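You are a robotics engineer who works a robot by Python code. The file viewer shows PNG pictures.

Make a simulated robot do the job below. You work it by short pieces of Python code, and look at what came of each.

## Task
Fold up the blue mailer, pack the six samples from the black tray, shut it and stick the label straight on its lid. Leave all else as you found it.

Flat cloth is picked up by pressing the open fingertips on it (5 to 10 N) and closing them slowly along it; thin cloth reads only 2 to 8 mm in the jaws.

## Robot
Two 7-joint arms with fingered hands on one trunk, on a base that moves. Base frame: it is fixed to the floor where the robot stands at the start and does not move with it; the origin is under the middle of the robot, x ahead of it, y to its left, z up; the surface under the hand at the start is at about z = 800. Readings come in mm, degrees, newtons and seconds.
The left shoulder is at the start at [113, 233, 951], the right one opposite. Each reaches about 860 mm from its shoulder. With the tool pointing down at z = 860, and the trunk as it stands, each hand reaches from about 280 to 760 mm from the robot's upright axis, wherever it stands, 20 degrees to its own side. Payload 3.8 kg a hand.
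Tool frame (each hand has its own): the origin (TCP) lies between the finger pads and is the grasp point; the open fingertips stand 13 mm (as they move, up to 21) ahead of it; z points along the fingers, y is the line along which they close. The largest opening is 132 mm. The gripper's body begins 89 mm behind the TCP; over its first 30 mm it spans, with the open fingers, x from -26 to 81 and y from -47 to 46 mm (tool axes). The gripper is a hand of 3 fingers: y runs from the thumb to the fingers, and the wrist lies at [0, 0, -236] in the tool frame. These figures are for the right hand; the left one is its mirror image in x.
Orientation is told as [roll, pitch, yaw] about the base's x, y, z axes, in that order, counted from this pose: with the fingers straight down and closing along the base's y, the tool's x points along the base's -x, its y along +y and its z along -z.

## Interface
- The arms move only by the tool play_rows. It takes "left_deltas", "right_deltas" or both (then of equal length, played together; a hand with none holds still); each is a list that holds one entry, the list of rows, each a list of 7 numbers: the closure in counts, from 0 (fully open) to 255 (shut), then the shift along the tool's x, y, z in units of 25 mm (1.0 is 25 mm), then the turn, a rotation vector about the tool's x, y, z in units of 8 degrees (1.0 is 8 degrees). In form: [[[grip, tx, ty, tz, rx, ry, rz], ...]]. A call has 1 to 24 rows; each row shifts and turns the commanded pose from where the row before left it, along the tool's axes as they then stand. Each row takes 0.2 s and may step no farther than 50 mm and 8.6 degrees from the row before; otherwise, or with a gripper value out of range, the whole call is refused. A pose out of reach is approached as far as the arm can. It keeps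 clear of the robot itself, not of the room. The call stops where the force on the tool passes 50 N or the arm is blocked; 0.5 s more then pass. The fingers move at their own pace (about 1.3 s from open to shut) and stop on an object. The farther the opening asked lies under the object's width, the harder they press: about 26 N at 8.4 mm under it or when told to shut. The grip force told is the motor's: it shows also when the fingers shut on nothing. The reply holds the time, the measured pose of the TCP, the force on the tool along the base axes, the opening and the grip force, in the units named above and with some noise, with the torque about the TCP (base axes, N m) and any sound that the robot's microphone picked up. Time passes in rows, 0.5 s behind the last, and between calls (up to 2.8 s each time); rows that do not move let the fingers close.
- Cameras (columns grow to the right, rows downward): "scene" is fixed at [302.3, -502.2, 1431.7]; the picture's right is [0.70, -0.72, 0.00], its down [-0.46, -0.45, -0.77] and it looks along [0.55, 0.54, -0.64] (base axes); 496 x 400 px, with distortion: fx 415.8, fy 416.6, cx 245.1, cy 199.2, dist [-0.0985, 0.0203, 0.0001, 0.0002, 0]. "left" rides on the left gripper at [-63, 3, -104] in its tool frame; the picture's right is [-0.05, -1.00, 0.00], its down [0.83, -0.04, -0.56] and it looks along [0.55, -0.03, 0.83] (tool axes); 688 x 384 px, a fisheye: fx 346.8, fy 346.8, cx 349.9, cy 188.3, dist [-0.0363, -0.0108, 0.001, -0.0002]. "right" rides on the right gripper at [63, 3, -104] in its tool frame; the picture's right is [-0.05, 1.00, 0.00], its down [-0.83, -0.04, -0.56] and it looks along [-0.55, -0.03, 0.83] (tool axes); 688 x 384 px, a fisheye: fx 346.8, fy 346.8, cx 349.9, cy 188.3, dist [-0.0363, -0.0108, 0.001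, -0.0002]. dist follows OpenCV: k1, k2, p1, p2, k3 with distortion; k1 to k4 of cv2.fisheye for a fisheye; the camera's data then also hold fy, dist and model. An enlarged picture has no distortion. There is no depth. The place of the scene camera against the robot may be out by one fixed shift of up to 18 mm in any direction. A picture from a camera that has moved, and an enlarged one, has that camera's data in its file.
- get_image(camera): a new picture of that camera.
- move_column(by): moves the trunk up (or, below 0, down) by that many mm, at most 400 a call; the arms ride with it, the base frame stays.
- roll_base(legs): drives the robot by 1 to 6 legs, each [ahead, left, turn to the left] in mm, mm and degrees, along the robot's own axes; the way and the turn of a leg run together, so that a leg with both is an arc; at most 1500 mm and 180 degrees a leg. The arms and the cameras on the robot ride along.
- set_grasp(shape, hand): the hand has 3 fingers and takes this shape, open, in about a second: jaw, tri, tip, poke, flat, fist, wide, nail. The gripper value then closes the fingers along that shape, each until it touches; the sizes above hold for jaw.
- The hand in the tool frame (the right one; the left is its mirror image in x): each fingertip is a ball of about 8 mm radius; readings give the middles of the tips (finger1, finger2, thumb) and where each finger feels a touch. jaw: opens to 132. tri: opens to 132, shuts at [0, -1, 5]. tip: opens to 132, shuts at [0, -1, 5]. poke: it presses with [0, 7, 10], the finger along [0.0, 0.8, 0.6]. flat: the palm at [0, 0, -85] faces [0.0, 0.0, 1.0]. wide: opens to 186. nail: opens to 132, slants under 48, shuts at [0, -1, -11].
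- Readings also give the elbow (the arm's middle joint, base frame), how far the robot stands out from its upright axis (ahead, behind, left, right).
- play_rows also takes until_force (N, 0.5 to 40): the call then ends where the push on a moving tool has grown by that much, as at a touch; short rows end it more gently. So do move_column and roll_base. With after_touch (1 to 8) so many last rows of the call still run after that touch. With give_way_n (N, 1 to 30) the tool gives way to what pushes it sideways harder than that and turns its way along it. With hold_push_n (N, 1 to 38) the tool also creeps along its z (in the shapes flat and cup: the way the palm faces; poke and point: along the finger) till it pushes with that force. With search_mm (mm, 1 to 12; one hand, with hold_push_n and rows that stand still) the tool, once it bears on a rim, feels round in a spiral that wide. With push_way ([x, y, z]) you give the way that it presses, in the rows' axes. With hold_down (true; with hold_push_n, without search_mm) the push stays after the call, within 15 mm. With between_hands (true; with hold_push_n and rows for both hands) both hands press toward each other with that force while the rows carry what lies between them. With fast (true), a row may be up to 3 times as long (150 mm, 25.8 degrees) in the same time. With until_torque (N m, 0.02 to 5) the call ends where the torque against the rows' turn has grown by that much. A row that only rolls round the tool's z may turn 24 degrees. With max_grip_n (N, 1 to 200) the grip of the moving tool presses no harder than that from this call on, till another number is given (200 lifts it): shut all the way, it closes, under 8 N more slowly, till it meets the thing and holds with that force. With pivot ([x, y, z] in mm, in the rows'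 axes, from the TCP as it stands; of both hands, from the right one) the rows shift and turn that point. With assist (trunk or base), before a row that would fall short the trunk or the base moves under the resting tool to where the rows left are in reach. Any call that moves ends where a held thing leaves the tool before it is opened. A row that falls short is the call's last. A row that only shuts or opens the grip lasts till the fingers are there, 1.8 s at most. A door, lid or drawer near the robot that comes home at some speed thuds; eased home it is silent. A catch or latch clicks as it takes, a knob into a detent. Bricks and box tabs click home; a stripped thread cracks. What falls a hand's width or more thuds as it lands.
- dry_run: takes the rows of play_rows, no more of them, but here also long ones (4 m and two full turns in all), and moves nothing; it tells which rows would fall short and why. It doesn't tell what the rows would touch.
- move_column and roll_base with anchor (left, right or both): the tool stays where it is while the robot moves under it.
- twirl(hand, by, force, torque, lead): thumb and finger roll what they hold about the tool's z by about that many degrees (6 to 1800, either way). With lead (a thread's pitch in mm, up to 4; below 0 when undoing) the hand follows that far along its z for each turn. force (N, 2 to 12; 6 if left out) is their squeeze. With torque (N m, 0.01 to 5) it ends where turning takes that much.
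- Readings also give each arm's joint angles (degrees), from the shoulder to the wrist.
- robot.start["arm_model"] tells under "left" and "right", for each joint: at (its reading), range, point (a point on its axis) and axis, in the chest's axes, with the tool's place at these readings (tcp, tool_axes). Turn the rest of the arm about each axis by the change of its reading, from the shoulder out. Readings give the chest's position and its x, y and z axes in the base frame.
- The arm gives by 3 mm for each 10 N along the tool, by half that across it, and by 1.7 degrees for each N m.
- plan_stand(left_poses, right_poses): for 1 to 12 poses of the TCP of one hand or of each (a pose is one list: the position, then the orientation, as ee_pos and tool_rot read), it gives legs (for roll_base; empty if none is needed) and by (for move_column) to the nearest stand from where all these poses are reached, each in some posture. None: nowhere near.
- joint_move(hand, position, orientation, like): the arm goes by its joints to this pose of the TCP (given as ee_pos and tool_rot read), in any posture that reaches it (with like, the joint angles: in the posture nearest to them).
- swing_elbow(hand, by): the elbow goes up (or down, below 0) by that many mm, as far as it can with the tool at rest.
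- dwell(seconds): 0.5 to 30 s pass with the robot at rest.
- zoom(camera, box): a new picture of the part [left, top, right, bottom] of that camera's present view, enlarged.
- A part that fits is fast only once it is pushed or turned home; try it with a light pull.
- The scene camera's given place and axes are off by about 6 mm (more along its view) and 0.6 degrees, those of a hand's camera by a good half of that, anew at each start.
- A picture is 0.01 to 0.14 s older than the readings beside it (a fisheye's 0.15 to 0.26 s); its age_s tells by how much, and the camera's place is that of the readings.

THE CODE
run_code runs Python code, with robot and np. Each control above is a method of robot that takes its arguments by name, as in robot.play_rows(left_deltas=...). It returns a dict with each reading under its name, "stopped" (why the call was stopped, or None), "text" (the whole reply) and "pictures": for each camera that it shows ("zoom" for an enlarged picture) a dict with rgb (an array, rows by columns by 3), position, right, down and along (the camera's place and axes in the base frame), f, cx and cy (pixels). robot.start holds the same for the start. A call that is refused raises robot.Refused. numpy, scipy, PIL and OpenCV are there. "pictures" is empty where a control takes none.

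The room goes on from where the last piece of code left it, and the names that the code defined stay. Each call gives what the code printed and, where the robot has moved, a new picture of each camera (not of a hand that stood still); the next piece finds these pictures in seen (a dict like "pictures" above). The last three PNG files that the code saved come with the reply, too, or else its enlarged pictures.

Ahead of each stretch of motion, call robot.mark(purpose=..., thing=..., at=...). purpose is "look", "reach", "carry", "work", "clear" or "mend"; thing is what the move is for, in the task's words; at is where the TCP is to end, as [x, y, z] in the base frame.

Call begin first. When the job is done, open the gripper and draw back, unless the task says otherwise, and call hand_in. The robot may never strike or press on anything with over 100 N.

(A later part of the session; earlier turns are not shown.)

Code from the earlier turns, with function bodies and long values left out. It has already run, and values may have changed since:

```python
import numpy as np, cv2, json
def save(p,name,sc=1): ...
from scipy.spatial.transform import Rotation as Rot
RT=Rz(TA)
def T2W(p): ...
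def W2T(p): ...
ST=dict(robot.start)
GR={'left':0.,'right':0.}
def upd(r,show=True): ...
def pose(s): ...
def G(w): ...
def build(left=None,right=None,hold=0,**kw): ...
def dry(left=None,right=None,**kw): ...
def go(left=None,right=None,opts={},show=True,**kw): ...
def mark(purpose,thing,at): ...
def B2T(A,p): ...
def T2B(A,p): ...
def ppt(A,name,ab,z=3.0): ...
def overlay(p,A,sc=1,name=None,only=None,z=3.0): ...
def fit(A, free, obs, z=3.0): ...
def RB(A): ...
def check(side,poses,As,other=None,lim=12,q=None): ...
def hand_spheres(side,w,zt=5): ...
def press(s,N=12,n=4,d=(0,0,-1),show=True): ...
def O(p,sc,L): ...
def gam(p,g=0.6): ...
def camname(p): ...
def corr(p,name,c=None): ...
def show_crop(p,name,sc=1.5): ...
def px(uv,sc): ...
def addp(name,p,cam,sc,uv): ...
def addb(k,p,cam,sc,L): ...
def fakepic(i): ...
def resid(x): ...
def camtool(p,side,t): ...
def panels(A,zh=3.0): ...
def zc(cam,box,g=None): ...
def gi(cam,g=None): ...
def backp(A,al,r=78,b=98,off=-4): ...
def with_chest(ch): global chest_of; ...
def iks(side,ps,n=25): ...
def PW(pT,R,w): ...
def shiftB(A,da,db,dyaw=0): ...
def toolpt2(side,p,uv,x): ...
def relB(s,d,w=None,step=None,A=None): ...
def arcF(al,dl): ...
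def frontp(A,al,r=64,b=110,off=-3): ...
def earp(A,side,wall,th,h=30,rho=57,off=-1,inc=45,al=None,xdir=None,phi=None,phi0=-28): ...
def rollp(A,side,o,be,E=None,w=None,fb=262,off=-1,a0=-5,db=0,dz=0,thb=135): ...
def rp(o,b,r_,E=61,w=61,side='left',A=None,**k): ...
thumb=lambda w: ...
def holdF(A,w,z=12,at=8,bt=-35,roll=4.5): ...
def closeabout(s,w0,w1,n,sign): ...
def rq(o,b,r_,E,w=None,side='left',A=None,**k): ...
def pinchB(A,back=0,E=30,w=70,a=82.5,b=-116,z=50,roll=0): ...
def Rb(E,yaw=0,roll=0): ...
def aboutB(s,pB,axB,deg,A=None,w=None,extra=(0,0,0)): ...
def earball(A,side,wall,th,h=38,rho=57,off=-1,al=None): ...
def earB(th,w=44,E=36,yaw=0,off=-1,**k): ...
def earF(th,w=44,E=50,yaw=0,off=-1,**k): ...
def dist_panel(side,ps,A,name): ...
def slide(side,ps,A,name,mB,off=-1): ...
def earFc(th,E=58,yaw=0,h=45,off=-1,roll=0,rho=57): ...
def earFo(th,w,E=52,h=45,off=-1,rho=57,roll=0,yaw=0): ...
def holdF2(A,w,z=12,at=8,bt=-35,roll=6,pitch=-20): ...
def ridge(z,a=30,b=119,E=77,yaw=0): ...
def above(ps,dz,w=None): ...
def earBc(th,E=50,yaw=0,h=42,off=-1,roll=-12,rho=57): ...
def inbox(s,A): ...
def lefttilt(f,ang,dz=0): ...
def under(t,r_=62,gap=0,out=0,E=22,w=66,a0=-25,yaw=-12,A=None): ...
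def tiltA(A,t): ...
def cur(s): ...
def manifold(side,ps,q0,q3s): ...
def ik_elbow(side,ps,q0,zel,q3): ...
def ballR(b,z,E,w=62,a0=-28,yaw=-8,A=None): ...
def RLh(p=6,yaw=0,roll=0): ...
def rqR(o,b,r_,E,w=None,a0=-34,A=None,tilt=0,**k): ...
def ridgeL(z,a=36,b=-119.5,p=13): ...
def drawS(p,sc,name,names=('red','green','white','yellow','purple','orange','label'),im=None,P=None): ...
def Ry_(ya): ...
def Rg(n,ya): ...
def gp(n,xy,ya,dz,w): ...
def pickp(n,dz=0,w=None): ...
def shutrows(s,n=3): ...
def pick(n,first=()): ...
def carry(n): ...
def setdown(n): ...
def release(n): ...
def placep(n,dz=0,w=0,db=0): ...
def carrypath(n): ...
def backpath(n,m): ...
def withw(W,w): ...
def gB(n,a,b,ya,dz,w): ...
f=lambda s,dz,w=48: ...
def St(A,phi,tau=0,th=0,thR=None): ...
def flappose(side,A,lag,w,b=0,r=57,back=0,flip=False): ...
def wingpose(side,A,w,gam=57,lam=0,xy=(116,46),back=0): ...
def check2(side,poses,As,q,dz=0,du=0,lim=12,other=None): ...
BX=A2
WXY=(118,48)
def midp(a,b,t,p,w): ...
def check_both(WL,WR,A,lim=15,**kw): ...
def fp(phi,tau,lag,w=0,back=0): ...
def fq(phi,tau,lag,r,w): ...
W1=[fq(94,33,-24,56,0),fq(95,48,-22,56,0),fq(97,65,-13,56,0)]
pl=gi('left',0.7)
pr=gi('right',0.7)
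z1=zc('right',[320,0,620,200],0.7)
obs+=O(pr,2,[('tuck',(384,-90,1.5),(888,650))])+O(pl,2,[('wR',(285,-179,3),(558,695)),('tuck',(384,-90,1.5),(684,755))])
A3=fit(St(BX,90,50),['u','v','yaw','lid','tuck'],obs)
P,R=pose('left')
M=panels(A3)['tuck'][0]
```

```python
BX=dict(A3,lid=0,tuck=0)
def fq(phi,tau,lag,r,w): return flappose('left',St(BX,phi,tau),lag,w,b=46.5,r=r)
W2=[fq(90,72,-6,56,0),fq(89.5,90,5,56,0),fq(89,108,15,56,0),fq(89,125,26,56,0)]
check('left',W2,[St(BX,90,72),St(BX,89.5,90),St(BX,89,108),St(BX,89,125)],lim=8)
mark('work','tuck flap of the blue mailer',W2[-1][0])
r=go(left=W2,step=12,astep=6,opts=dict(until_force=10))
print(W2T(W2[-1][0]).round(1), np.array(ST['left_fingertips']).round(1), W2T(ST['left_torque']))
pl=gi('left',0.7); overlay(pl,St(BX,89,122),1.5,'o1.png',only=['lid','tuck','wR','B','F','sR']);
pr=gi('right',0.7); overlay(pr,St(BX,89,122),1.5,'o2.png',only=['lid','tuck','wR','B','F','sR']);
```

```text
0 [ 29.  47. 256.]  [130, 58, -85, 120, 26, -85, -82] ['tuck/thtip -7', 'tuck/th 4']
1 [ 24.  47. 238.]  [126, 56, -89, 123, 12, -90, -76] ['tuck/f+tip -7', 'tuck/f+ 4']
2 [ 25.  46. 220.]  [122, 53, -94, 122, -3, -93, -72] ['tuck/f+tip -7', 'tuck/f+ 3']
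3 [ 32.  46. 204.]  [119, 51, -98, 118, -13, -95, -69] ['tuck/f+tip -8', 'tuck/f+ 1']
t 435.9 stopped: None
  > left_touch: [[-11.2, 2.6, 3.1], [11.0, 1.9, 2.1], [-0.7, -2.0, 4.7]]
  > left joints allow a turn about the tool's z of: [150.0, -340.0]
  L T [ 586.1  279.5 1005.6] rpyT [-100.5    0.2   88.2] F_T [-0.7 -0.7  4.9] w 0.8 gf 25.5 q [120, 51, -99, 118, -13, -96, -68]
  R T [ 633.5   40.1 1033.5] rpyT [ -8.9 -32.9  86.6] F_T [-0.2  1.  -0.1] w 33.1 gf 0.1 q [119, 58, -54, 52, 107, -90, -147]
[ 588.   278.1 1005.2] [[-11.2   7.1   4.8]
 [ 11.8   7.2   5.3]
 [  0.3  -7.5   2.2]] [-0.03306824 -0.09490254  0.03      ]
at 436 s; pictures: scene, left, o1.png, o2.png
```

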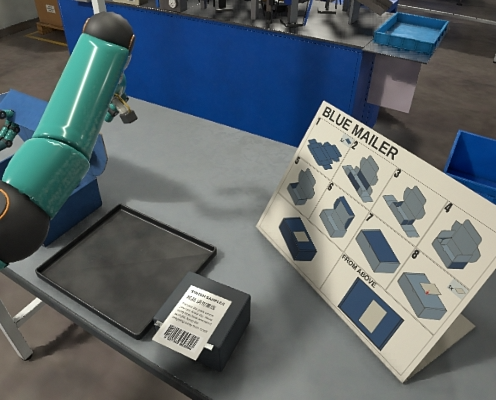

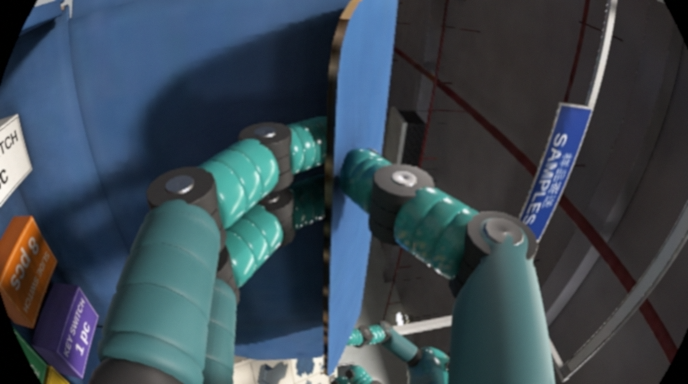

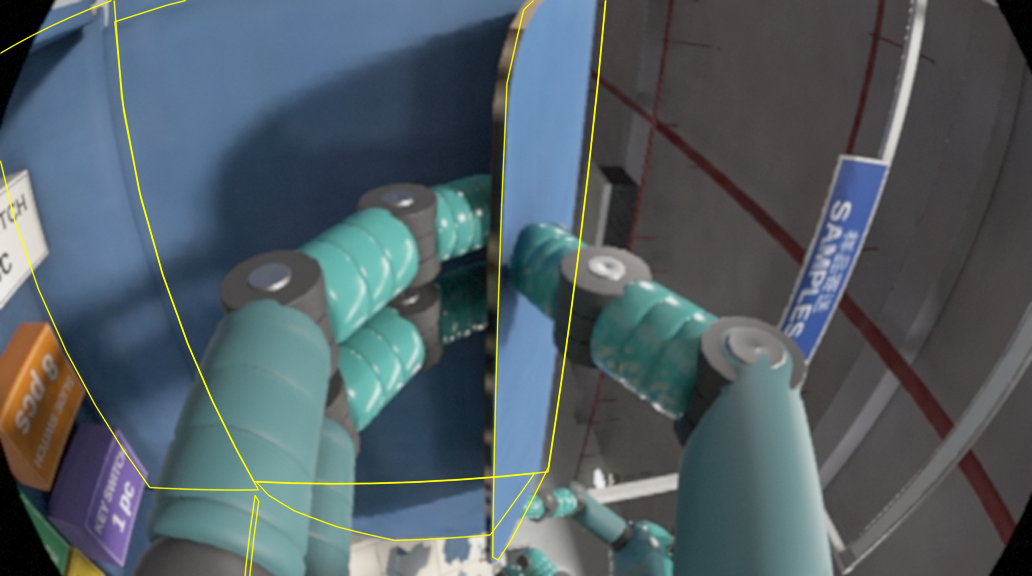

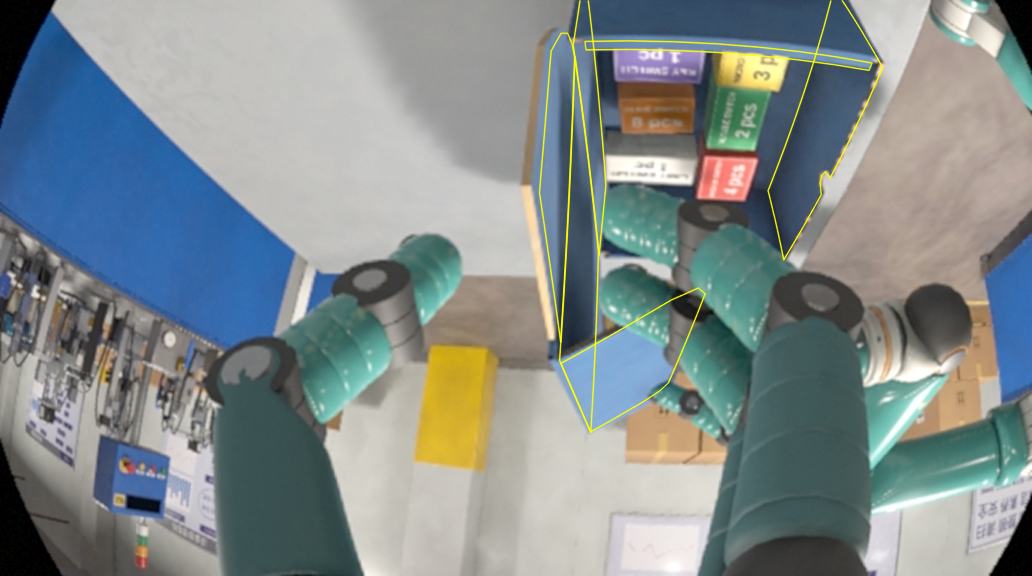

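```python
A0=St(BX,92,65)
Lpre=wingpose('left',A0,34,gam=55,lam=15,xy=WXY,back=42)
l0=cur('left')
w1=flappose('left',St(BX,90,115),19,30,b=50,r=56,back=14)
w2=flappose('left',St(BX,90,100),10,34,b=62,r=56,back=42)
WL=[w1,w2,midp(w2,Lpre,0.35,(-12,125,240),34),midp(w2,Lpre,0.72,(28,178,238),34),Lpre]
seq,rows=build(WL,None,step=35,astep=7.5)
for tau in (60,90):
    print('tau',tau); check2('left',seq['left'],St(BX,91,tau),ST['left_joint angles'],lim=15)
dry(WL,step=35);
```

```text
tau 60
0 [ 25.  48. 208.]  [120, 52, -98, 121, -10, -95, -69] d 359 []
1 [  1.  54. 220.]  [123, 55, -95, 127, -2, -97, -71] d 329 []
2 [-17.  65. 230.]  [125, 59, -91, 133, 7, -96, -73] d 303 []
3 [-18.  78. 235.]  [126, 65, -88, 134, 16, -88, -73] d 296 []
4 [-17.  94. 238.]  [128, 72, -85, 134, 26, -79, -76] d 296 []
5 [-14. 112. 240.]  [129, 78, -83, 133, 36, -70, -80] d 304 []
6 [-11. 128. 240.]  [130, 82, -82, 129, 47, -62, -86] d 320 []
7 [ -5. 142. 240.]  [131, 85, -82, 124, 60, -56, -95] d 343 []
8 [  4. 156. 239.]  [131, 87, -81, 117, 74, -52, -107] d 374 []
9 [ 15. 168. 239.]  [130, 86, -80, 109, 88, -52, -119] d 409 []
10 [ 26. 177. 238.]  [128, 84, -78, 100, 100, -56, -130] d 446 []
11 [ 38. 182. 237.]  [127, 80, -76, 89, 109, -61, -139] d 483 []
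12 [ 53. 186. 236.]  [126, 75, -75, 76, 117, -68, -146] d 524 []
13 [ 71. 188. 234.]  [126, 67, -74, 60, 122, -77, -153] d 566 []
14 [ 80. 187. 233.]  [126, 62, -74, 50, 124, -82, -157] d 587 []
tau 90
0 [ 25.  48. 208.]  [120, 52, -98, 121, -10, -95, -69] d 359 ['tuck/th 10']
1 [  1.  54. 220.]  [123, 55, -95, 127, -2, -97, -71] d 329 []
2 [-17.  65. 230.]  [125, 59, -91, 133, 7, -96, -73] d 303 []
3 [-18.  78. 235.]  [126, 65, -88, 134, 16, -88, -73] d 296 []
4 [-17.  94. 238.]  [128, 72, -85, 134, 26, -79, -76] d 296 []
5 [-14. 112. 240.]  [129, 78, -83, 133, 36, -70, -80] d 304 []
6 [-11. 128. 240.]  [130, 82, -82, 129, 47, -62, -86] d 320 []
7 [ -5. 142. 240.]  [131, 85, -82, 124, 60, -56, -95] d 343 []
8 [  4. 156. 239.]  [131, 87, -81, 117, 74, -52, -107] d 374 []
9 [ 15. 168. 239.]  [130, 86, -80, 109, 88, -52, -119] d 409 []
10 [ 26. 177. 238.]  [128, 84, -78, 100, 100, -56, -130] d 446 []
11 [ 38. 182. 237.]  [127, 80, -76, 89, 109, -61, -139] d 483 []
12 [ 53. 186. 236.]  [126, 75, -75, 76, 117, -68, -146] d 524 []
13 [ 71. 188. 234.]  [126, 67, -74, 60, 122, -77, -153] d 566 []
14 [ 80. 187. 233.]  [126, 62, -74, 50, 124, -82, -157] d 587 []
dry 15 rows: every row is in reach
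left fingertips at the last pose, as now bent (base frame): [[520.0, 559.0, 1018.0], [525.0, 540.0, 1032.0], [535.0, 556.0, 1030.0]]
at 436 s; pictures: scene
```

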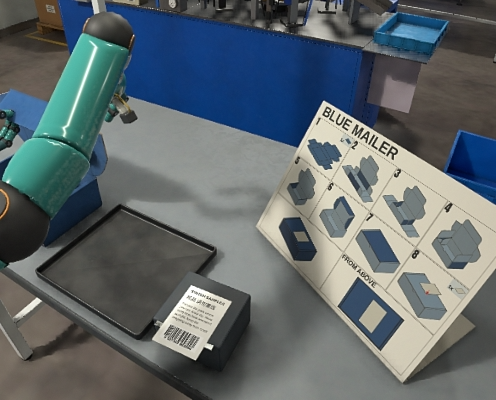

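```python
fr=lambda tau,lag,w,b,r:flappose('left',St(BX,90,tau),lag,w,b=b,r=r)
w1=fr(108,15,30,48,59); w2=fr(88,4,34,52,68); w3=fr(82,4,34,72,95)
WL=[w1,w2,w3,midp(w3,Lpre,0.33,(-8,132,246),34),midp(w3,Lpre,0.7,(30,180,240),34),Lpre]
mark('clear','tuck flap of the blue mailer',w3[0])
upd(robot.play_rows(left_deltas=[[[G(24),0,0,0,0,0,0]]]),False); GR['left']=G(24)
mark('reach','left wing of the blue mailer',Lpre[0])
r=go(left=WL,step=30,astep=7.5)
pl=gi('left',0.7); overlay(pl,St(BX,91,65),1.5,'o1.png',only=['lid','tuck','wL','B','F','sL']);
pr=gi('right',0.7); overlay(pr,St(BX,91,65),1.5,'o2.png',only=['lid','tuck','wR','B','F','sR']);
```

```text
t 442.1 stopped: None
  > left joints allow a turn about the tool's z of: [10.0, -340.0]
  L T [ 641.2  419.8 1027.2] rpyT [-11.2  34.6  90.6] F_T [ 0.   0.  -0.1] w 34.3 gf 0.1 q [125, 61, -73, 49, 123, -83, -157]
  R T [ 633.9   40.2 1033.3] rpyT [ -8.9 -32.9  86.6] F_T [-0.5 -0.3 -0.3] w 33.1 gf 0.1 q [119, 58, -54, 52, 107, -90, -147]
at 442 s; pictures: scene, left, o1.png, o2.png
```

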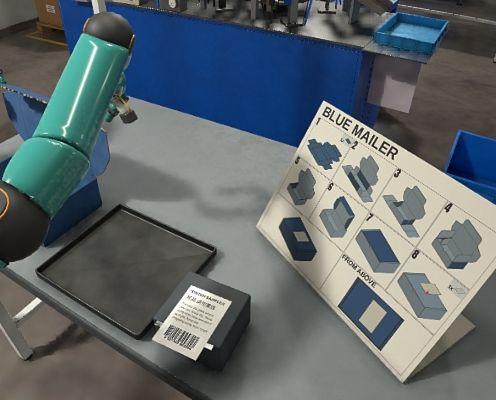

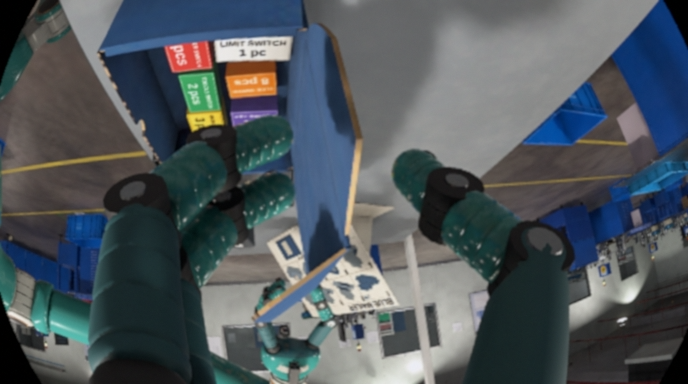

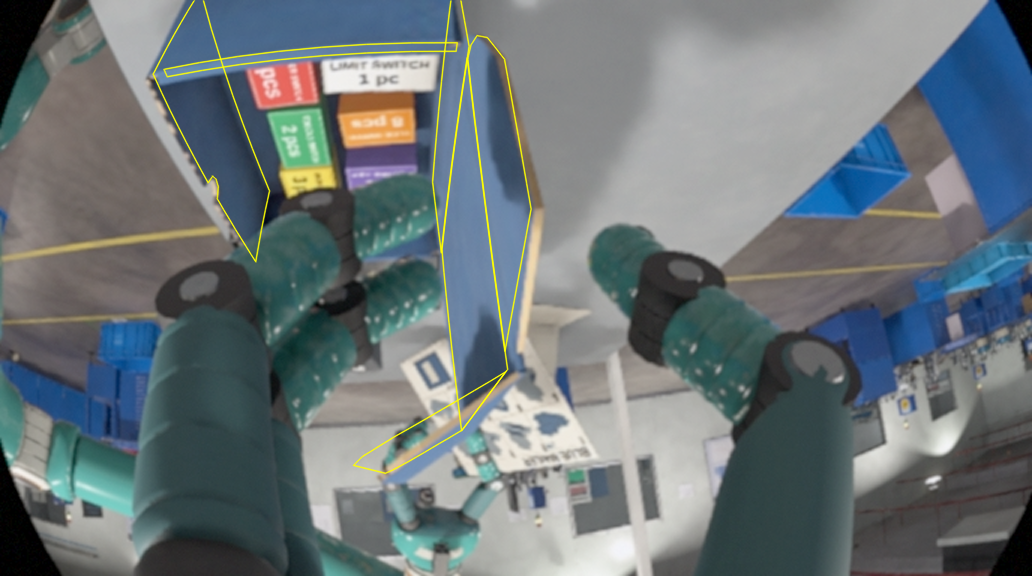

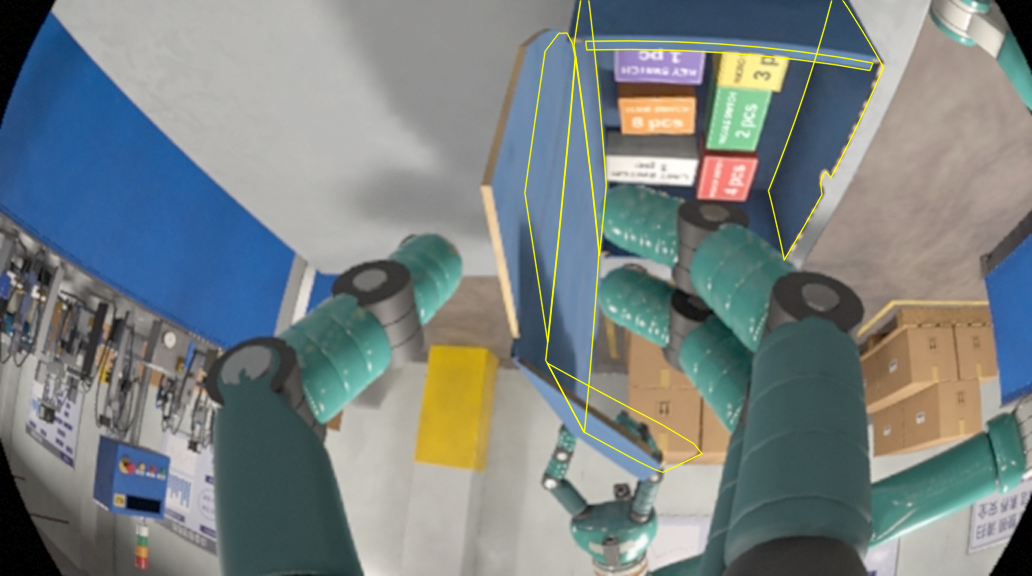

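```python
zl=zc('left',[70,0,390,330],0.7); save(zl,'z1.png',1.5)
zr=zc('right',[300,0,620,330],0.7); save(zr,'z2.png',1.5)
```

```text
at 442 s; pictures: z1.png, z2.png
```

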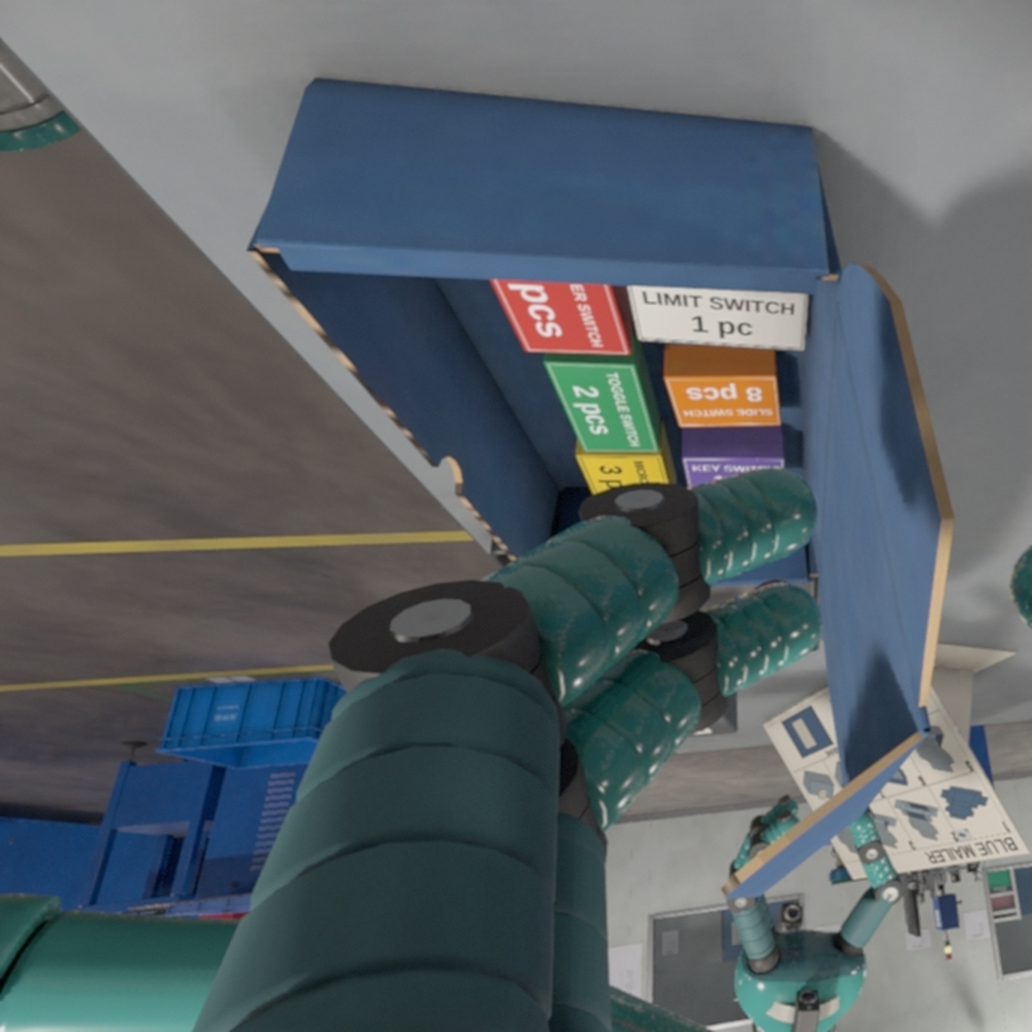

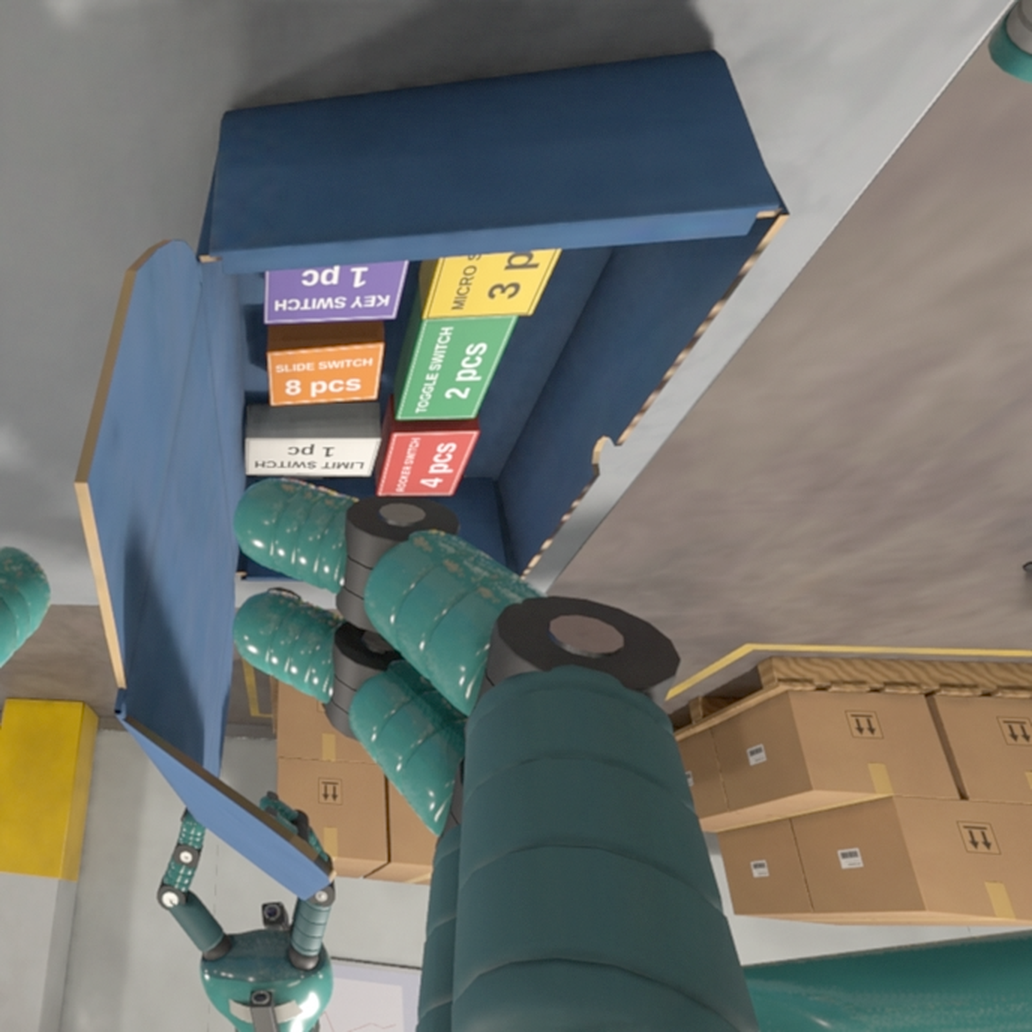

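```python
oR_=O(zr,1.5,[('oR',(83,-200,0),(210,256)),('oR',(-83,-200,0),(781,208)),('F',(-156,-122,0),(790,213)),('F',(-156,-11,0),(618,443)),('wR',(285,-179,1.5),(82,482)),('wR',(226,-179,1.5),(130,270)),('wR',(308,-114,1.5),(122,686)),('oL',(83,200,0),(240,577)),('oR',(83,-124.5,0),(225,113)),('oR',(-83,-124.5,0),(714,51)),('tuck',(384,-90,1.5),(330,876))])
oL_=O(zl,1.5,[('oL',(83,200,0),(829,275)),('oL',(-83,200,0),(254,244)),('F',(-156,122,0),(247,250)),('F',(-156,11,0),(436,464)),('wL',(285,179,1.5),(947,518)),('wL',(226,179,1.5),(897,302)),('wL',(308,114,1.5),(923,705)),('oR',(83,-200,0),(814,577)),('oL',(83,124.5,0),(812,128)),('oL',(-83,124.5,0),(316,79)),('tuck',(384,90,1.5),(726,890))])
fr_=['u','v','yaw','lid','tuck']
AR=fit(St(BX,94,60),fr_+['wR'],oR_); AL=fit(St(BX,94,60),fr_+['wL'],oL_); AB=fit(St(BX,94,60),fr_+['wL','wR','B','F','z'],oL_+oR_); AB=fit(St(BX,94,60),fr_+['wL','wR'],oL_+oR_)
for A in (AR,AL,AB): print(ppt(A,'wR',(274.5,-162),1.5).round(1),ppt(A,'wL',(274.5,162),1.5).round(1))
```

```text
{'u': 553.8, 'v': 232.2, 'yaw': -1.5, 'lid': -2.0, 'tuck': 64.6, 'wR': 0.0} res [1.4 1.  2.  2.3 1.6 1.9 1.1 2.2 2.5 1.8 1.1]
{'u': 551.6, 'v': 229.1, 'yaw': -0.7, 'lid': -1.6, 'tuck': 63.6, 'wL': 0.6} res [1.2 1.9 1.4 2.  0.5 1.3 1.4 1.8 1.3 1.  0.7]
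{'u': 551.9, 'v': 230.8, 'yaw': -0.8, 'lid': 1.7, 'tuck': 63.2, 'wL': 2.9, 'wR': 1.3, 'B': 84.4, 'F': 87.3, 'z': 0.4} res [2.2 2.2 1.7 0.6 0.1 0.5 2.3 1.6 2.5 2.  0.1 1.4 2.3 0.2 1.8 1.7 1.8 1.
 2.9 2.3 3.7 2.4]
{'u': 552.6, 'v': 230.8, 'yaw': -0.8, 'lid': -1.5, 'tuck': 63.8, 'wL': 2.0, 'wR': 0.3} res [2.7 3.  0.2 1.5 0.5 0.5 2.4 1.7 3.1 1.9 0.1 1.9 2.5 2.1 3.8 1.5 1.6 0.6
 2.2 3.  3.3 2.3]
[646.9  67.7 996.5] [655.4 391.6 996.5]
[646.2  65.9 996.5] [649.7 389.9 996.6]
[646.5  67.5 996.6] [649.6 391.5 996.7]
at 442 s; pictures: none, as the robot has not moved
```

```python
BX=dict(AB,yaw=-0.9,lid=0,tuck=0,wL=0,wR=0); TAU=64; WXY=(117,46.5); GAM=47
def wp(side,phi,th,lam,w=0,back=0,gam=None): return wingpose(side,St(BX,phi,TAU,th),w,gam=gam or GAM,lam=lam,xy=WXY,back=back)
S=[(94.7,0.5,15,30,25),(94.7,0.5,15,20,0),(95,25,11,0,0),(95.5,50,6,0,0),(95.5,75,1,0,0),(95,96,-3,0,0),(80,96,-4,0,0),(65,96,-4,0,0),(52,96,-4,0,0),(41,95,-4,0,0)]
for side in ('left','right'):
    check2(side,[wp(side,*s) for s in S],[St(BX,s[0],TAU,s[1]) for s in S],ST[side+'_joint angles'],lim=22)
dry([wp('left',*s) for s in S],[wp('right',*s) for s in S],step=25);
```

```text
0 [ 90. 180. 216.]  [121, 62, -70, 49, 128, -80, -156] d 589 []
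1 [ 95. 163. 198.]  [119, 60, -70, 50, 128, -77, -156] d 587 ['wL/th 6']
2 [ 76. 159. 200.]  [122, 72, -76, 77, 116, -61, -119] d 522 ['wL/th 1']
3 [ 60. 146. 201.]  [128, 74, -81, 91, 99, -58, -79] d 476 ['wL/th 2']
4 [ 50. 128. 202.]  [133, 69, -84, 98, 83, -66, -42] d 452 ['tuck/f+ 18', 'wL/th 4']
5 [ 47. 111. 202.]  [136, 62, -87, 98, 76, -75, -17] d 453 ['tuck/f+ 9', 'wL/f- 4']
6 [ 16. 111. 188.]  [132, 68, -87, 119, 54, -75, 2] d 368 ['tuck/f+ 10', 'wL/f- 3']
7 [-10. 111. 166.]  [124, 67, -90, 132, 27, -84, 17] d 307 ['tuck/f+ 10', 'wL/f- 3']
8 [-27. 111. 143.]  [116, 63, -97, 136, 2, -95, 25] d 286 ['tuck/f+ 10', 'wL/f- 3']
9 [-38. 111. 120.]  [110, 59, -104, 134, -19, -102, 28] d 297 ['F/f- 16', 'tuck/f+ 10', 'wL/f- 3']
0 [  90. -180.  216.]  [112, 60, -49, 57, 112, -83, -146] d 574 []
1 [  95. -163.  198.]  [111, 58, -50, 57, 111, -80, -145] d 573 ['wR/th 6']
2 [  76. -159.  200.]  [109, 67, -52, 81, 100, -70, -108] d 511 ['wR/th 1']
3 [  60. -146.  201.]  [112, 68, -55, 93, 84, -71, -72] d 469 ['wR/th 2']
4 [  50. -128.  202.]  [116, 62, -59, 98, 72, -81, -40] d 451 ['tuck/f- 18', 'wR/th 4']
5 [  47. -111.  202.]  [121, 55, -62, 97, 65, -92, -18] d 457 ['tuck/f- 9', 'wR/f+ 4']
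6 [  16. -111.  188.]  [115, 59, -64, 117, 47, -91, -4] d 375 ['tuck/f- 10', 'wR/f+ 3']
7 [ -10. -111.  166.]  [108, 59, -70, 130, 24, -96, 7] d 315 ['tuck/f- 10', 'wR/f+ 3']
8 [ -27. -111.  143.]  [103, 56, -80, 134, -1, -102, 13] d 296 ['tuck/f- 10', 'wR/f+ 3']
9 [ -38. -111.  120.]  [98, 54, -89, 132, -22, -104, 16] d 306 ['F/f+ 16', 'tuck/f- 10', 'wR/f+ 3']
dry 22 rows: every row is in reach
left fingertips at the last pose, as now bent (base frame): [[433.0, 429.0, 909.0], [432.0, 430.0, 933.0], [421.0, 479.0, 917.0]]
right fingertips at the last pose, as now bent (base frame): [[469.0, 264.0, 911.0], [469.0, 262.0, 935.0], [480.0, 213.0, 920.0]]
at 442 s; pictures: scene
```

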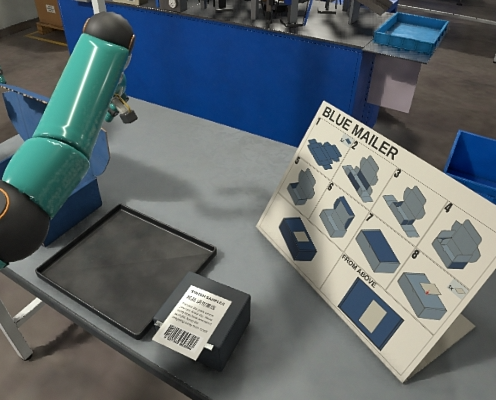

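```python
mark('reach','wings of the blue mailer',wp('right',*S[1])[0])
go([wp('left',*s) for s in S[:2]],[wp('right',*s) for s in S[:2]],step=16,show=False)
r=upd(robot.play_rows(left_deltas=[shutrows('left',2)],right_deltas=[shutrows('right',2)],max_grip_n=200)); GR['left']=GR['right']=255
A=St(BX,94.7,TAU,0)
def tipsin(side,A,name):
    P,R=pose(side); M=panels(A)[name][0]
    return [((T2B(A,W2T(P+R@np.array(t)))-M[:3,3])@M[:3,:3]).round(1).tolist() for t in ST[side+'_fingertips']]
print(tipsin('left',A,'wL'),tipsin('right',A,'wR'))
```

```text
t 445.6 stopped: None
  > left_mean force: [-0.09, -0.56, 0.28]
  > left_touch: [[-11.7, 1.6, 6.8], [12.4, 2.0, 6.6], [0.9, -1.6, 2.3]]
  > right_mean force: [-0.19, 0.38, 0.09]
  > right_touch: [[12.1, 0.9, 6.0], [-12.0, 0.9, 5.2], [-0.3, -3.1, 2.2]]
  > left joints allow a turn about the tool's z of: [20.0, -340.0]
  > right joints allow a turn about the tool's z of: [330.0, -30.0]
  L T [651.  391.1 997.3] rpyT [-8.6 42.6 94. ] F_T [-0.7 -1.9  0.8] w 0.1 gf 25.7 q [119, 60, -69, 50, 127, -78, -155]
  R T [644.7  67.9 998.6] rpyT [ -8.5 -42.7  84.2] F_T [-0.7  1.9  0.2] w 1.7 gf 25.6 q [110, 58, -49, 57, 111, -80, -145]
[[262.1, 165.9, 7.7], [278.2, 148.0, 7.2], [273.5, 160.7, -5.5]] [[264.6, -166.8, 8.1], [280.8, -148.3, 8.5], [275.9, -161.2, -5.9]]
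at 446 s; pictures: scene, right, left
```

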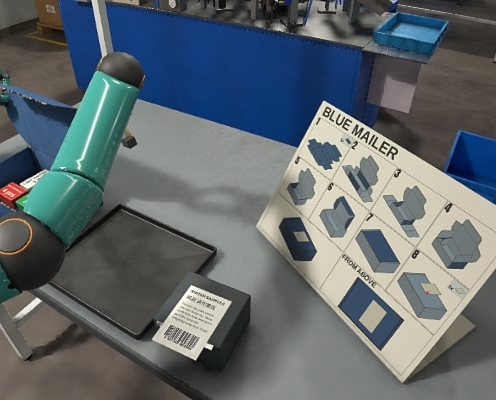

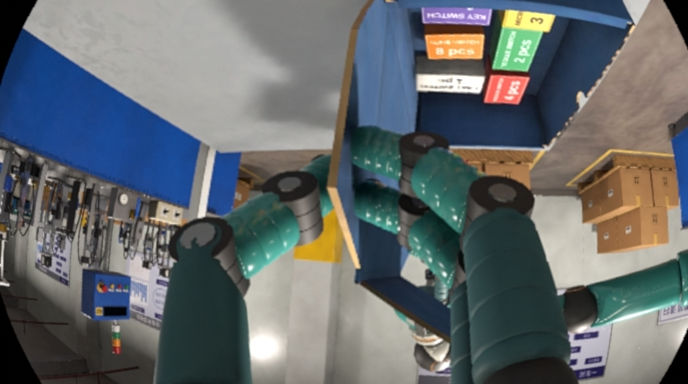

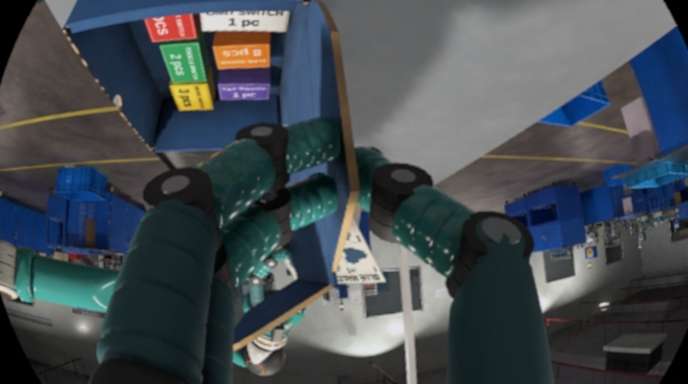

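```python
S2=[(94.7,12,13),(95,25,11),(95,37,9),(95.5,50,6),(95.5,62,4),(95.5,75,1),(95.3,86,-1),(95,96,-3)]
mark('work','wings of the blue mailer',wp('right',*S2[-1])[0])
r=go([wp('left',*s) for s in S2],[wp('right',*s) for s in S2],step=14,astep=6,opts=dict(until_force=14))
print(W2T(ST['left_torque']).round(2),W2T(ST['right_torque']).round(2))
A=St(BX,95,TAU,96)
pl=gi('left',0.7); overlay(pl,A,1.5,'o1.png',only=['lid','tuck','wL','wR','B','F','sL','sR']);
pr=gi('right',0.7); overlay(pr,A,1.5,'o2.png',only=['lid','tuck','wR','wL','B','F','sR','sL']);
```

```text
t 449.4 stopped: None
  > left_touch: [[-11.0, 1.3, 3.5], [12.4, 2.5, 5.5], [0.0, -1.3, 2.9]]
  > right_touch: [[10.9, -0.4, 3.9], [-11.5, 0.6, 4.5], [0.6, -1.5, 3.3]]
  > left joints allow a turn about the tool's z of: [150.0, -190.0]
  > right joints allow a turn about the tool's z of: [210.0, -160.0]
  L T [ 601.8  341.  1001.7] rpyT [   2.2   37.8 -175.5] F_T [-1.1  1.6 -1.5] w 0.1 gf 26.4 q [143, 62, -96, 98, 80, -70, -17]
  R T [ 597.6  119.  1002.9] rpyT [  2.4 -37.9  -6.9] F_T [ 0.8 -2.6 -2. ] w 1.2 gf 25.7 q [124, 56, -68, 97, 68, -89, -16]
[ 0.04  0.02 -0.02] [0.03 0.04 0.  ]
at 449 s; pictures: scene, right, left, o1.png, o2.png
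```

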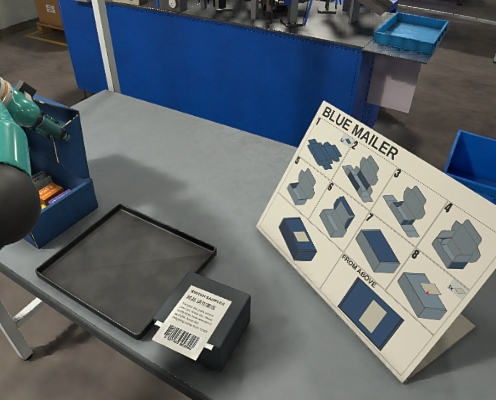

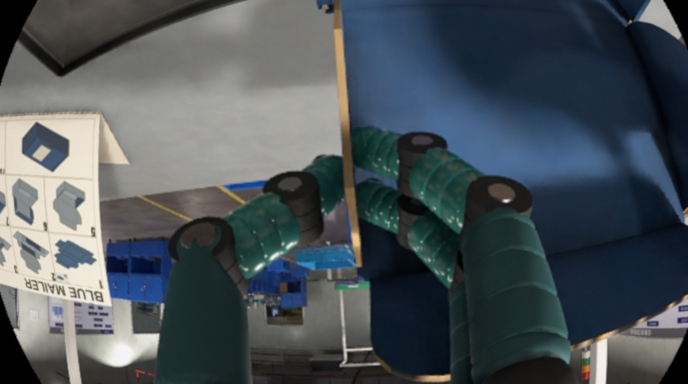

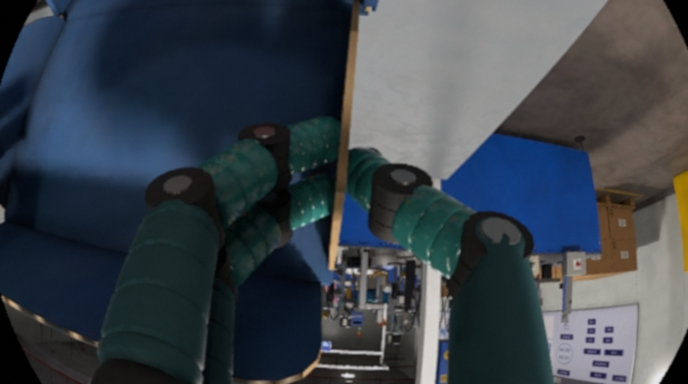

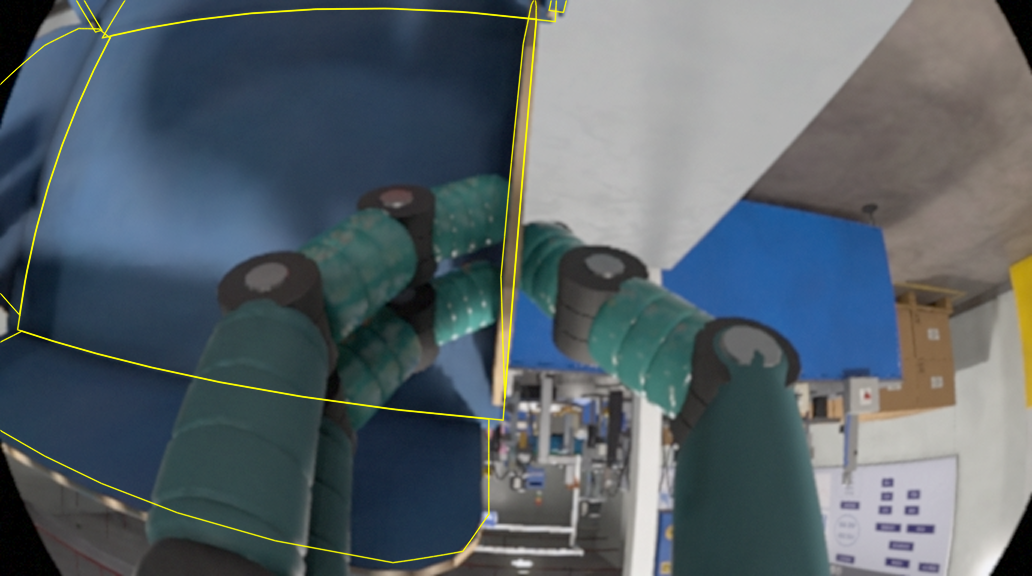

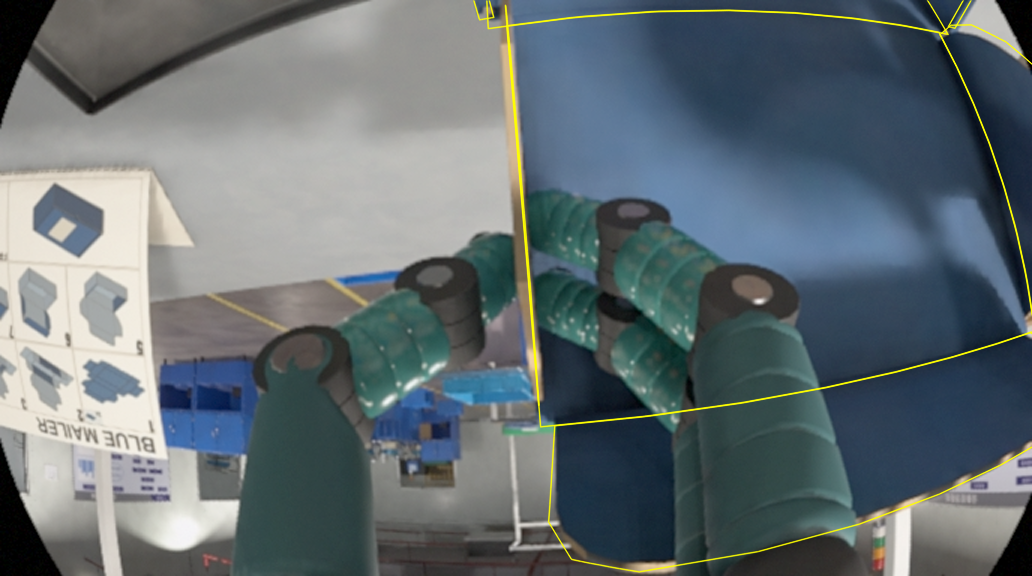

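```python
zs=zc('scene',[20,90,130,260],0.6); overlay(zs,A,2.2,'o1.png',only=['lid','wR','oR','sR','F','B'])
z1=zc('right',[280,0,400,70],0.6); save(z1,'z1.png',1.2)
z2=zc('left',[300,0,420,70],0.6); save(z2,'z2.png',1.2)
print(tipsin('left',A,'wL'),tipsin('right',A,'wR'))
```

```text
[[263.7, 169.5, 6.7], [280.7, 150.7, 9.1], [272.9, 160.4, -5.4]] [[266.1, -169.3, 5.5], [281.2, -152.6, 7.2], [274.0, -161.0, -7.2]]
at 449 s; pictures: o1.png, z1.png, z2.png
```

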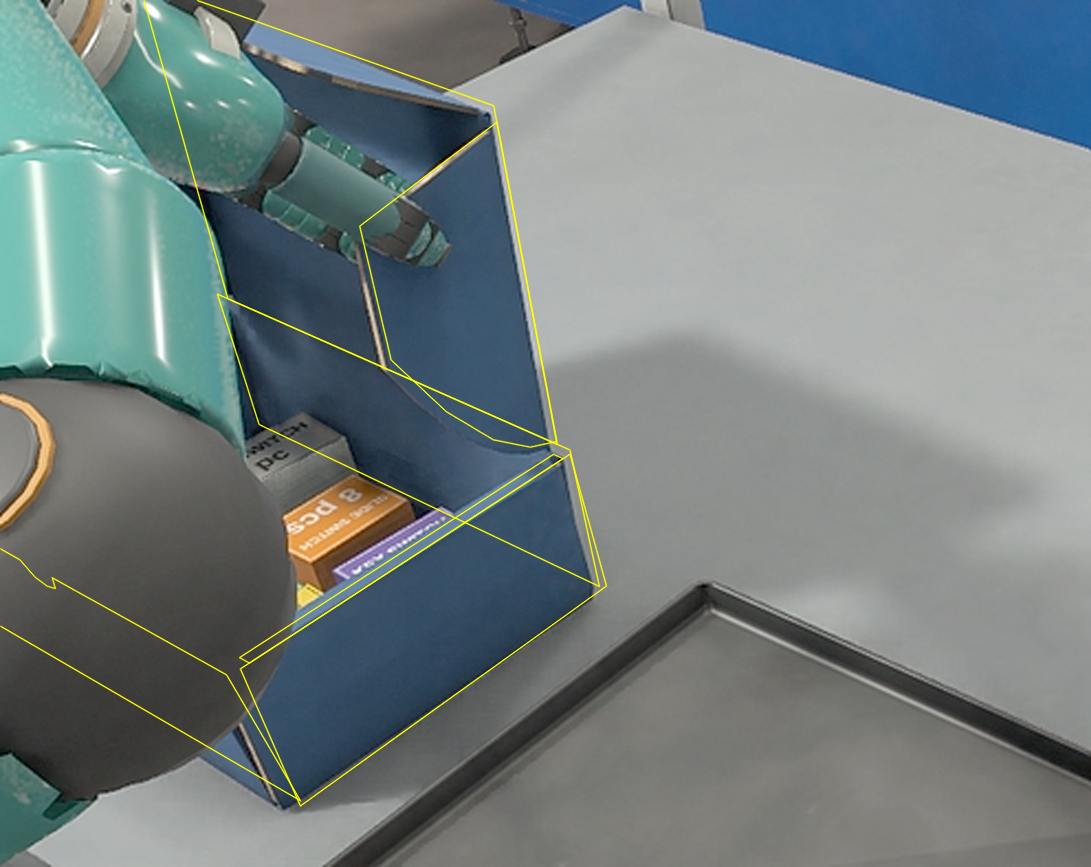

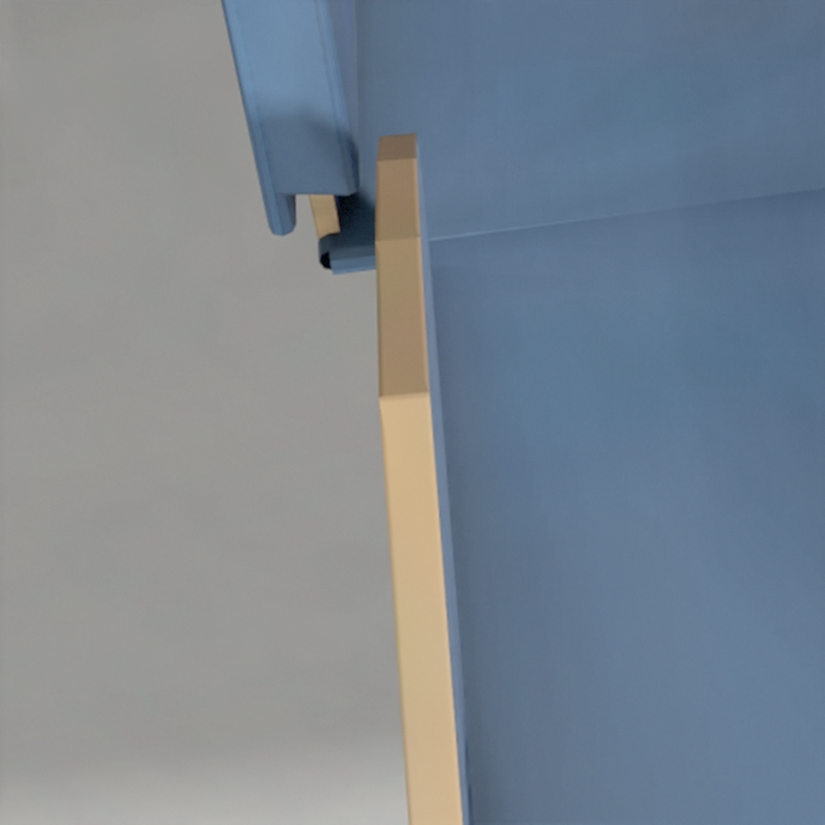

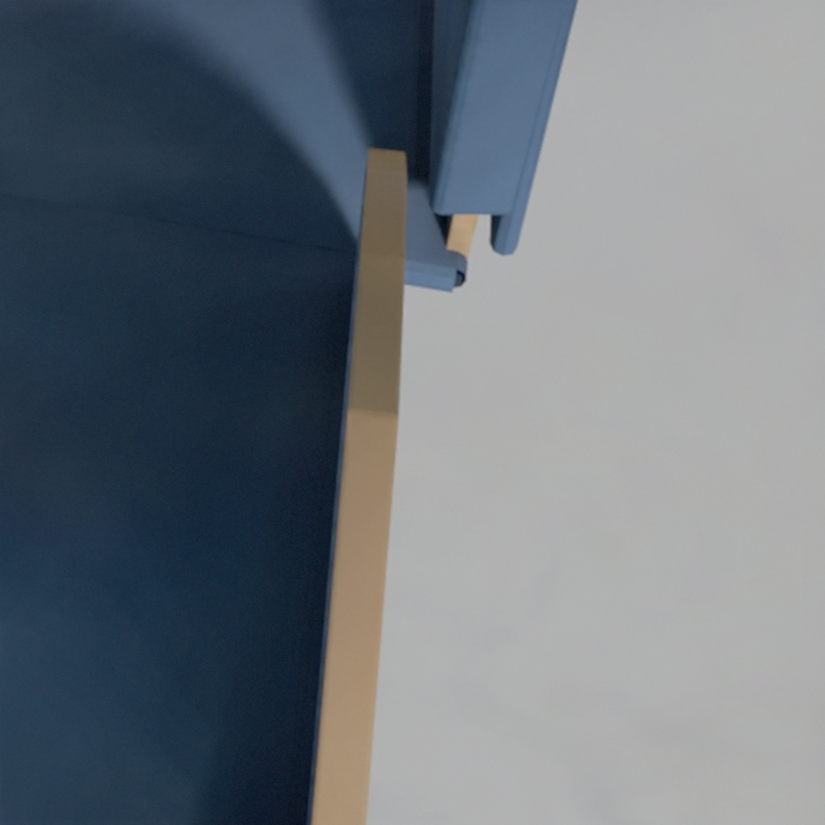

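```python
obs=O(z1,1.2,[('oR',(83,-200,1.5),(281,232)),('sR',(79,-206,0),(350,192))])+O(z2,1.2,[('oL',(83,200,1.5),(503,251)),('sL',(79,206,0),(440,212))])
obs+=O(zs,2.2,[('oR',(83,-124.5,0),(592,594)),('oR',(-83,-124.5,0),(283,808)),('oR',(83,-200,0),(563,460)),('wR',(226,-179,1.5),(382,366)),('lid',(315,-114,1.5),(488,117)),('wR',(308,-114,1.5),(490,128))])
obs+=O(pl,1.5,[('wL',(308,114,1.5),(497,403)),('wL',(285,179,1.5),(511,288))])+O(pr,1.5,[('wR',(308,-114,1.5),(538,398)),('wR',(285,-179,1.5),(524,280))])
A4=fit(A,['u','v','yaw','lid','z'],obs); print('phi',180-A4['B']-A4['lid']); print(tipsin('left',A4,'wL'),tipsin('right',A4,'wR'))
A5=fit(A,['u','v','yaw','lid'],obs); print('phi',180-A5['B']-A5['lid']);print(tipsin('left',A5,'wL'),tipsin('right',A5,'wR'))
```

```text
{'u': 549.2, 'v': 233.4, 'yaw': -2.5, 'lid': -2.5, 'z': -0.2} res [2.2 2.1 1.9 1.9 3.1 2.7 1.8 1.5 2.8 0.2 4.  1.6 2.5 1.4]
phi 95.7
[[263.2, 170.4, 8.0], [280.5, 151.7, 9.8], [272.5, 161.7, -4.4]] [[266.2, -164.1, 4.7], [281.6, -147.7, 6.9], [274.3, -155.6, -7.7]]
{'u': 549.0, 'v': 233.3, 'yaw': -2.4, 'lid': -2.5} res [2.2 2.2 1.9 1.9 3.  2.6 1.7 1.6 3.  0.3 3.9 1.5 2.7 1.4]
phi 95.7
[[263.1, 170.0, 8.0], [280.4, 151.3, 9.8], [272.3, 161.3, -4.4]] [[266.0, -164.1, 4.8], [281.4, -147.7, 6.9], [274.1, -155.6, -7.7]]
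at 449 s; pictures: none, as the robot has not moved
```

```python
BXo=BX; BXn=dict(A5,yaw=-2.0,v=232.8,lid=0,tuck=0,wL=0,wR=0)
hingeB=(panels(BXn)['B'][0]@[156.5,0,3,1])[:3]; print(hingeB)
def rot_about_hinge(ps,deg,A,inward=0):
    C=T2W(B2T(A,hingeB)); ax=RT@RB(A)@np.array([0,-1.,0]); dR=Rot.from_rotvec(ax*np.radians(deg)).as_matrix()
    d=ps[0]-C; rad=d-ax*(d@ax); d=d-rad/np.linalg.norm(rad)*inward
    return (C+dR@d,dR@ps[1],ps[2])
degs=[6,14,22,30,38,46,53.5]
WL=[rot_about_hinge(wp('left',95,96,-3),d,BXn,1.5) for d in degs]; WR=[rot_about_hinge(wp('right',95,96,-3),d,BXn,1.5) for d in degs]
BX=BXn
As=[St(BX,95.7-d,TAU,96) for d in degs]
check2('left',WL[-3:],As[-3:],ST['left_joint angles'],lim=22); check2('right',WR[-3:],As[-3:],ST['right_joint angles'],lim=22)
mark('work','lid of the blue mailer',WR[-1][0])
r=go(WL,WR,step=14,astep=6,opts=dict(until_force=12))
print(W2T(ST['left_torque']).round(2),W2T(ST['right_torque']).round(2))
A=As[-1]
pl=gi('left',0.7); overlay(pl,A,1.5,'o1.png',only=['lid','tuck','wL','wR','F','sL','sR','oL']);
pr=gi('right',0.7); overlay(pr,A,1.5,'o2.png',only=['lid','tuck','wR','wL','F','sR','sL','oR']);
zs=zc('scene',[0,130,130,260],0.6); overlay(zs,A,2.2,'o3.png',only=['lid','wR','oR','sR','F','tuck']);
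```

```text
[85.21452363  0.         78.3822777 ]
0 [-19. 110. 152.]  [124, 65, -98, 136, 13, -91, 26] d 290 ['tuck/f+ 11', 'wL/th 4']
1 [-28. 110. 137.]  [119, 61, -103, 136, -2, -98, 30] d 286 ['tuck/f+ 11', 'wL/th 4']
2 [-35. 110. 122.]  [115, 58, -108, 134, -15, -104, 33] d 296 ['F/f- 19', 'tuck/f+ 11', 'wL/th 4']
0 [ -16. -112.  155.]  [110, 57, -79, 133, 11, -101, 13] d 301 ['tuck/f- 9', 'wR/f+ 2']
1 [ -25. -112.  140.]  [106, 55, -86, 134, -4, -106, 16] d 297 ['tuck/f- 9', 'wR/f+ 2']
2 [ -32. -112.  125.]  [104, 52, -93, 132, -17, -109, 18] d 306 ['F/f+ 21', 'tuck/f- 9', 'wR/f+ 2']
t 454.7 stopped: None
  > left_touch: [[-10.2, 2.3, 4.4], [12.0, 2.3, 5.3], [-0.4, -0.5, 2.5]]
  > right_touch: [[11.0, -0.6, 5.3], [-11.5, 2.0, 4.2], [0.6, -2.0, 3.6]]
  > left joints allow a turn about the tool's z of: [240.0, -250.0]
  > right joints allow a turn about the tool's z of: [240.0, -250.0]
  L T [517.8 341.9 923.2] rpyT [105.5  84.1 -74.6] F_T [ 0.1  0.6 -2.7] w 0.1 gf 26.6 q [121, 55, -115, 134, -12, -106, 39]
  R T [512.  122.4 927.1] rpyT [ 115.7  -85.8 -117.5] F_T [-0.2 -2.3  3.4] w 1.3 gf 25.5 q [106, 52, -96, 132, -16, -109, 21]
[ 0.04  0.07 -0.05] [0.02 0.01 0.03]
at 455 s; pictures: scene, right, left, o1.png, o2.png, o3.png
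```

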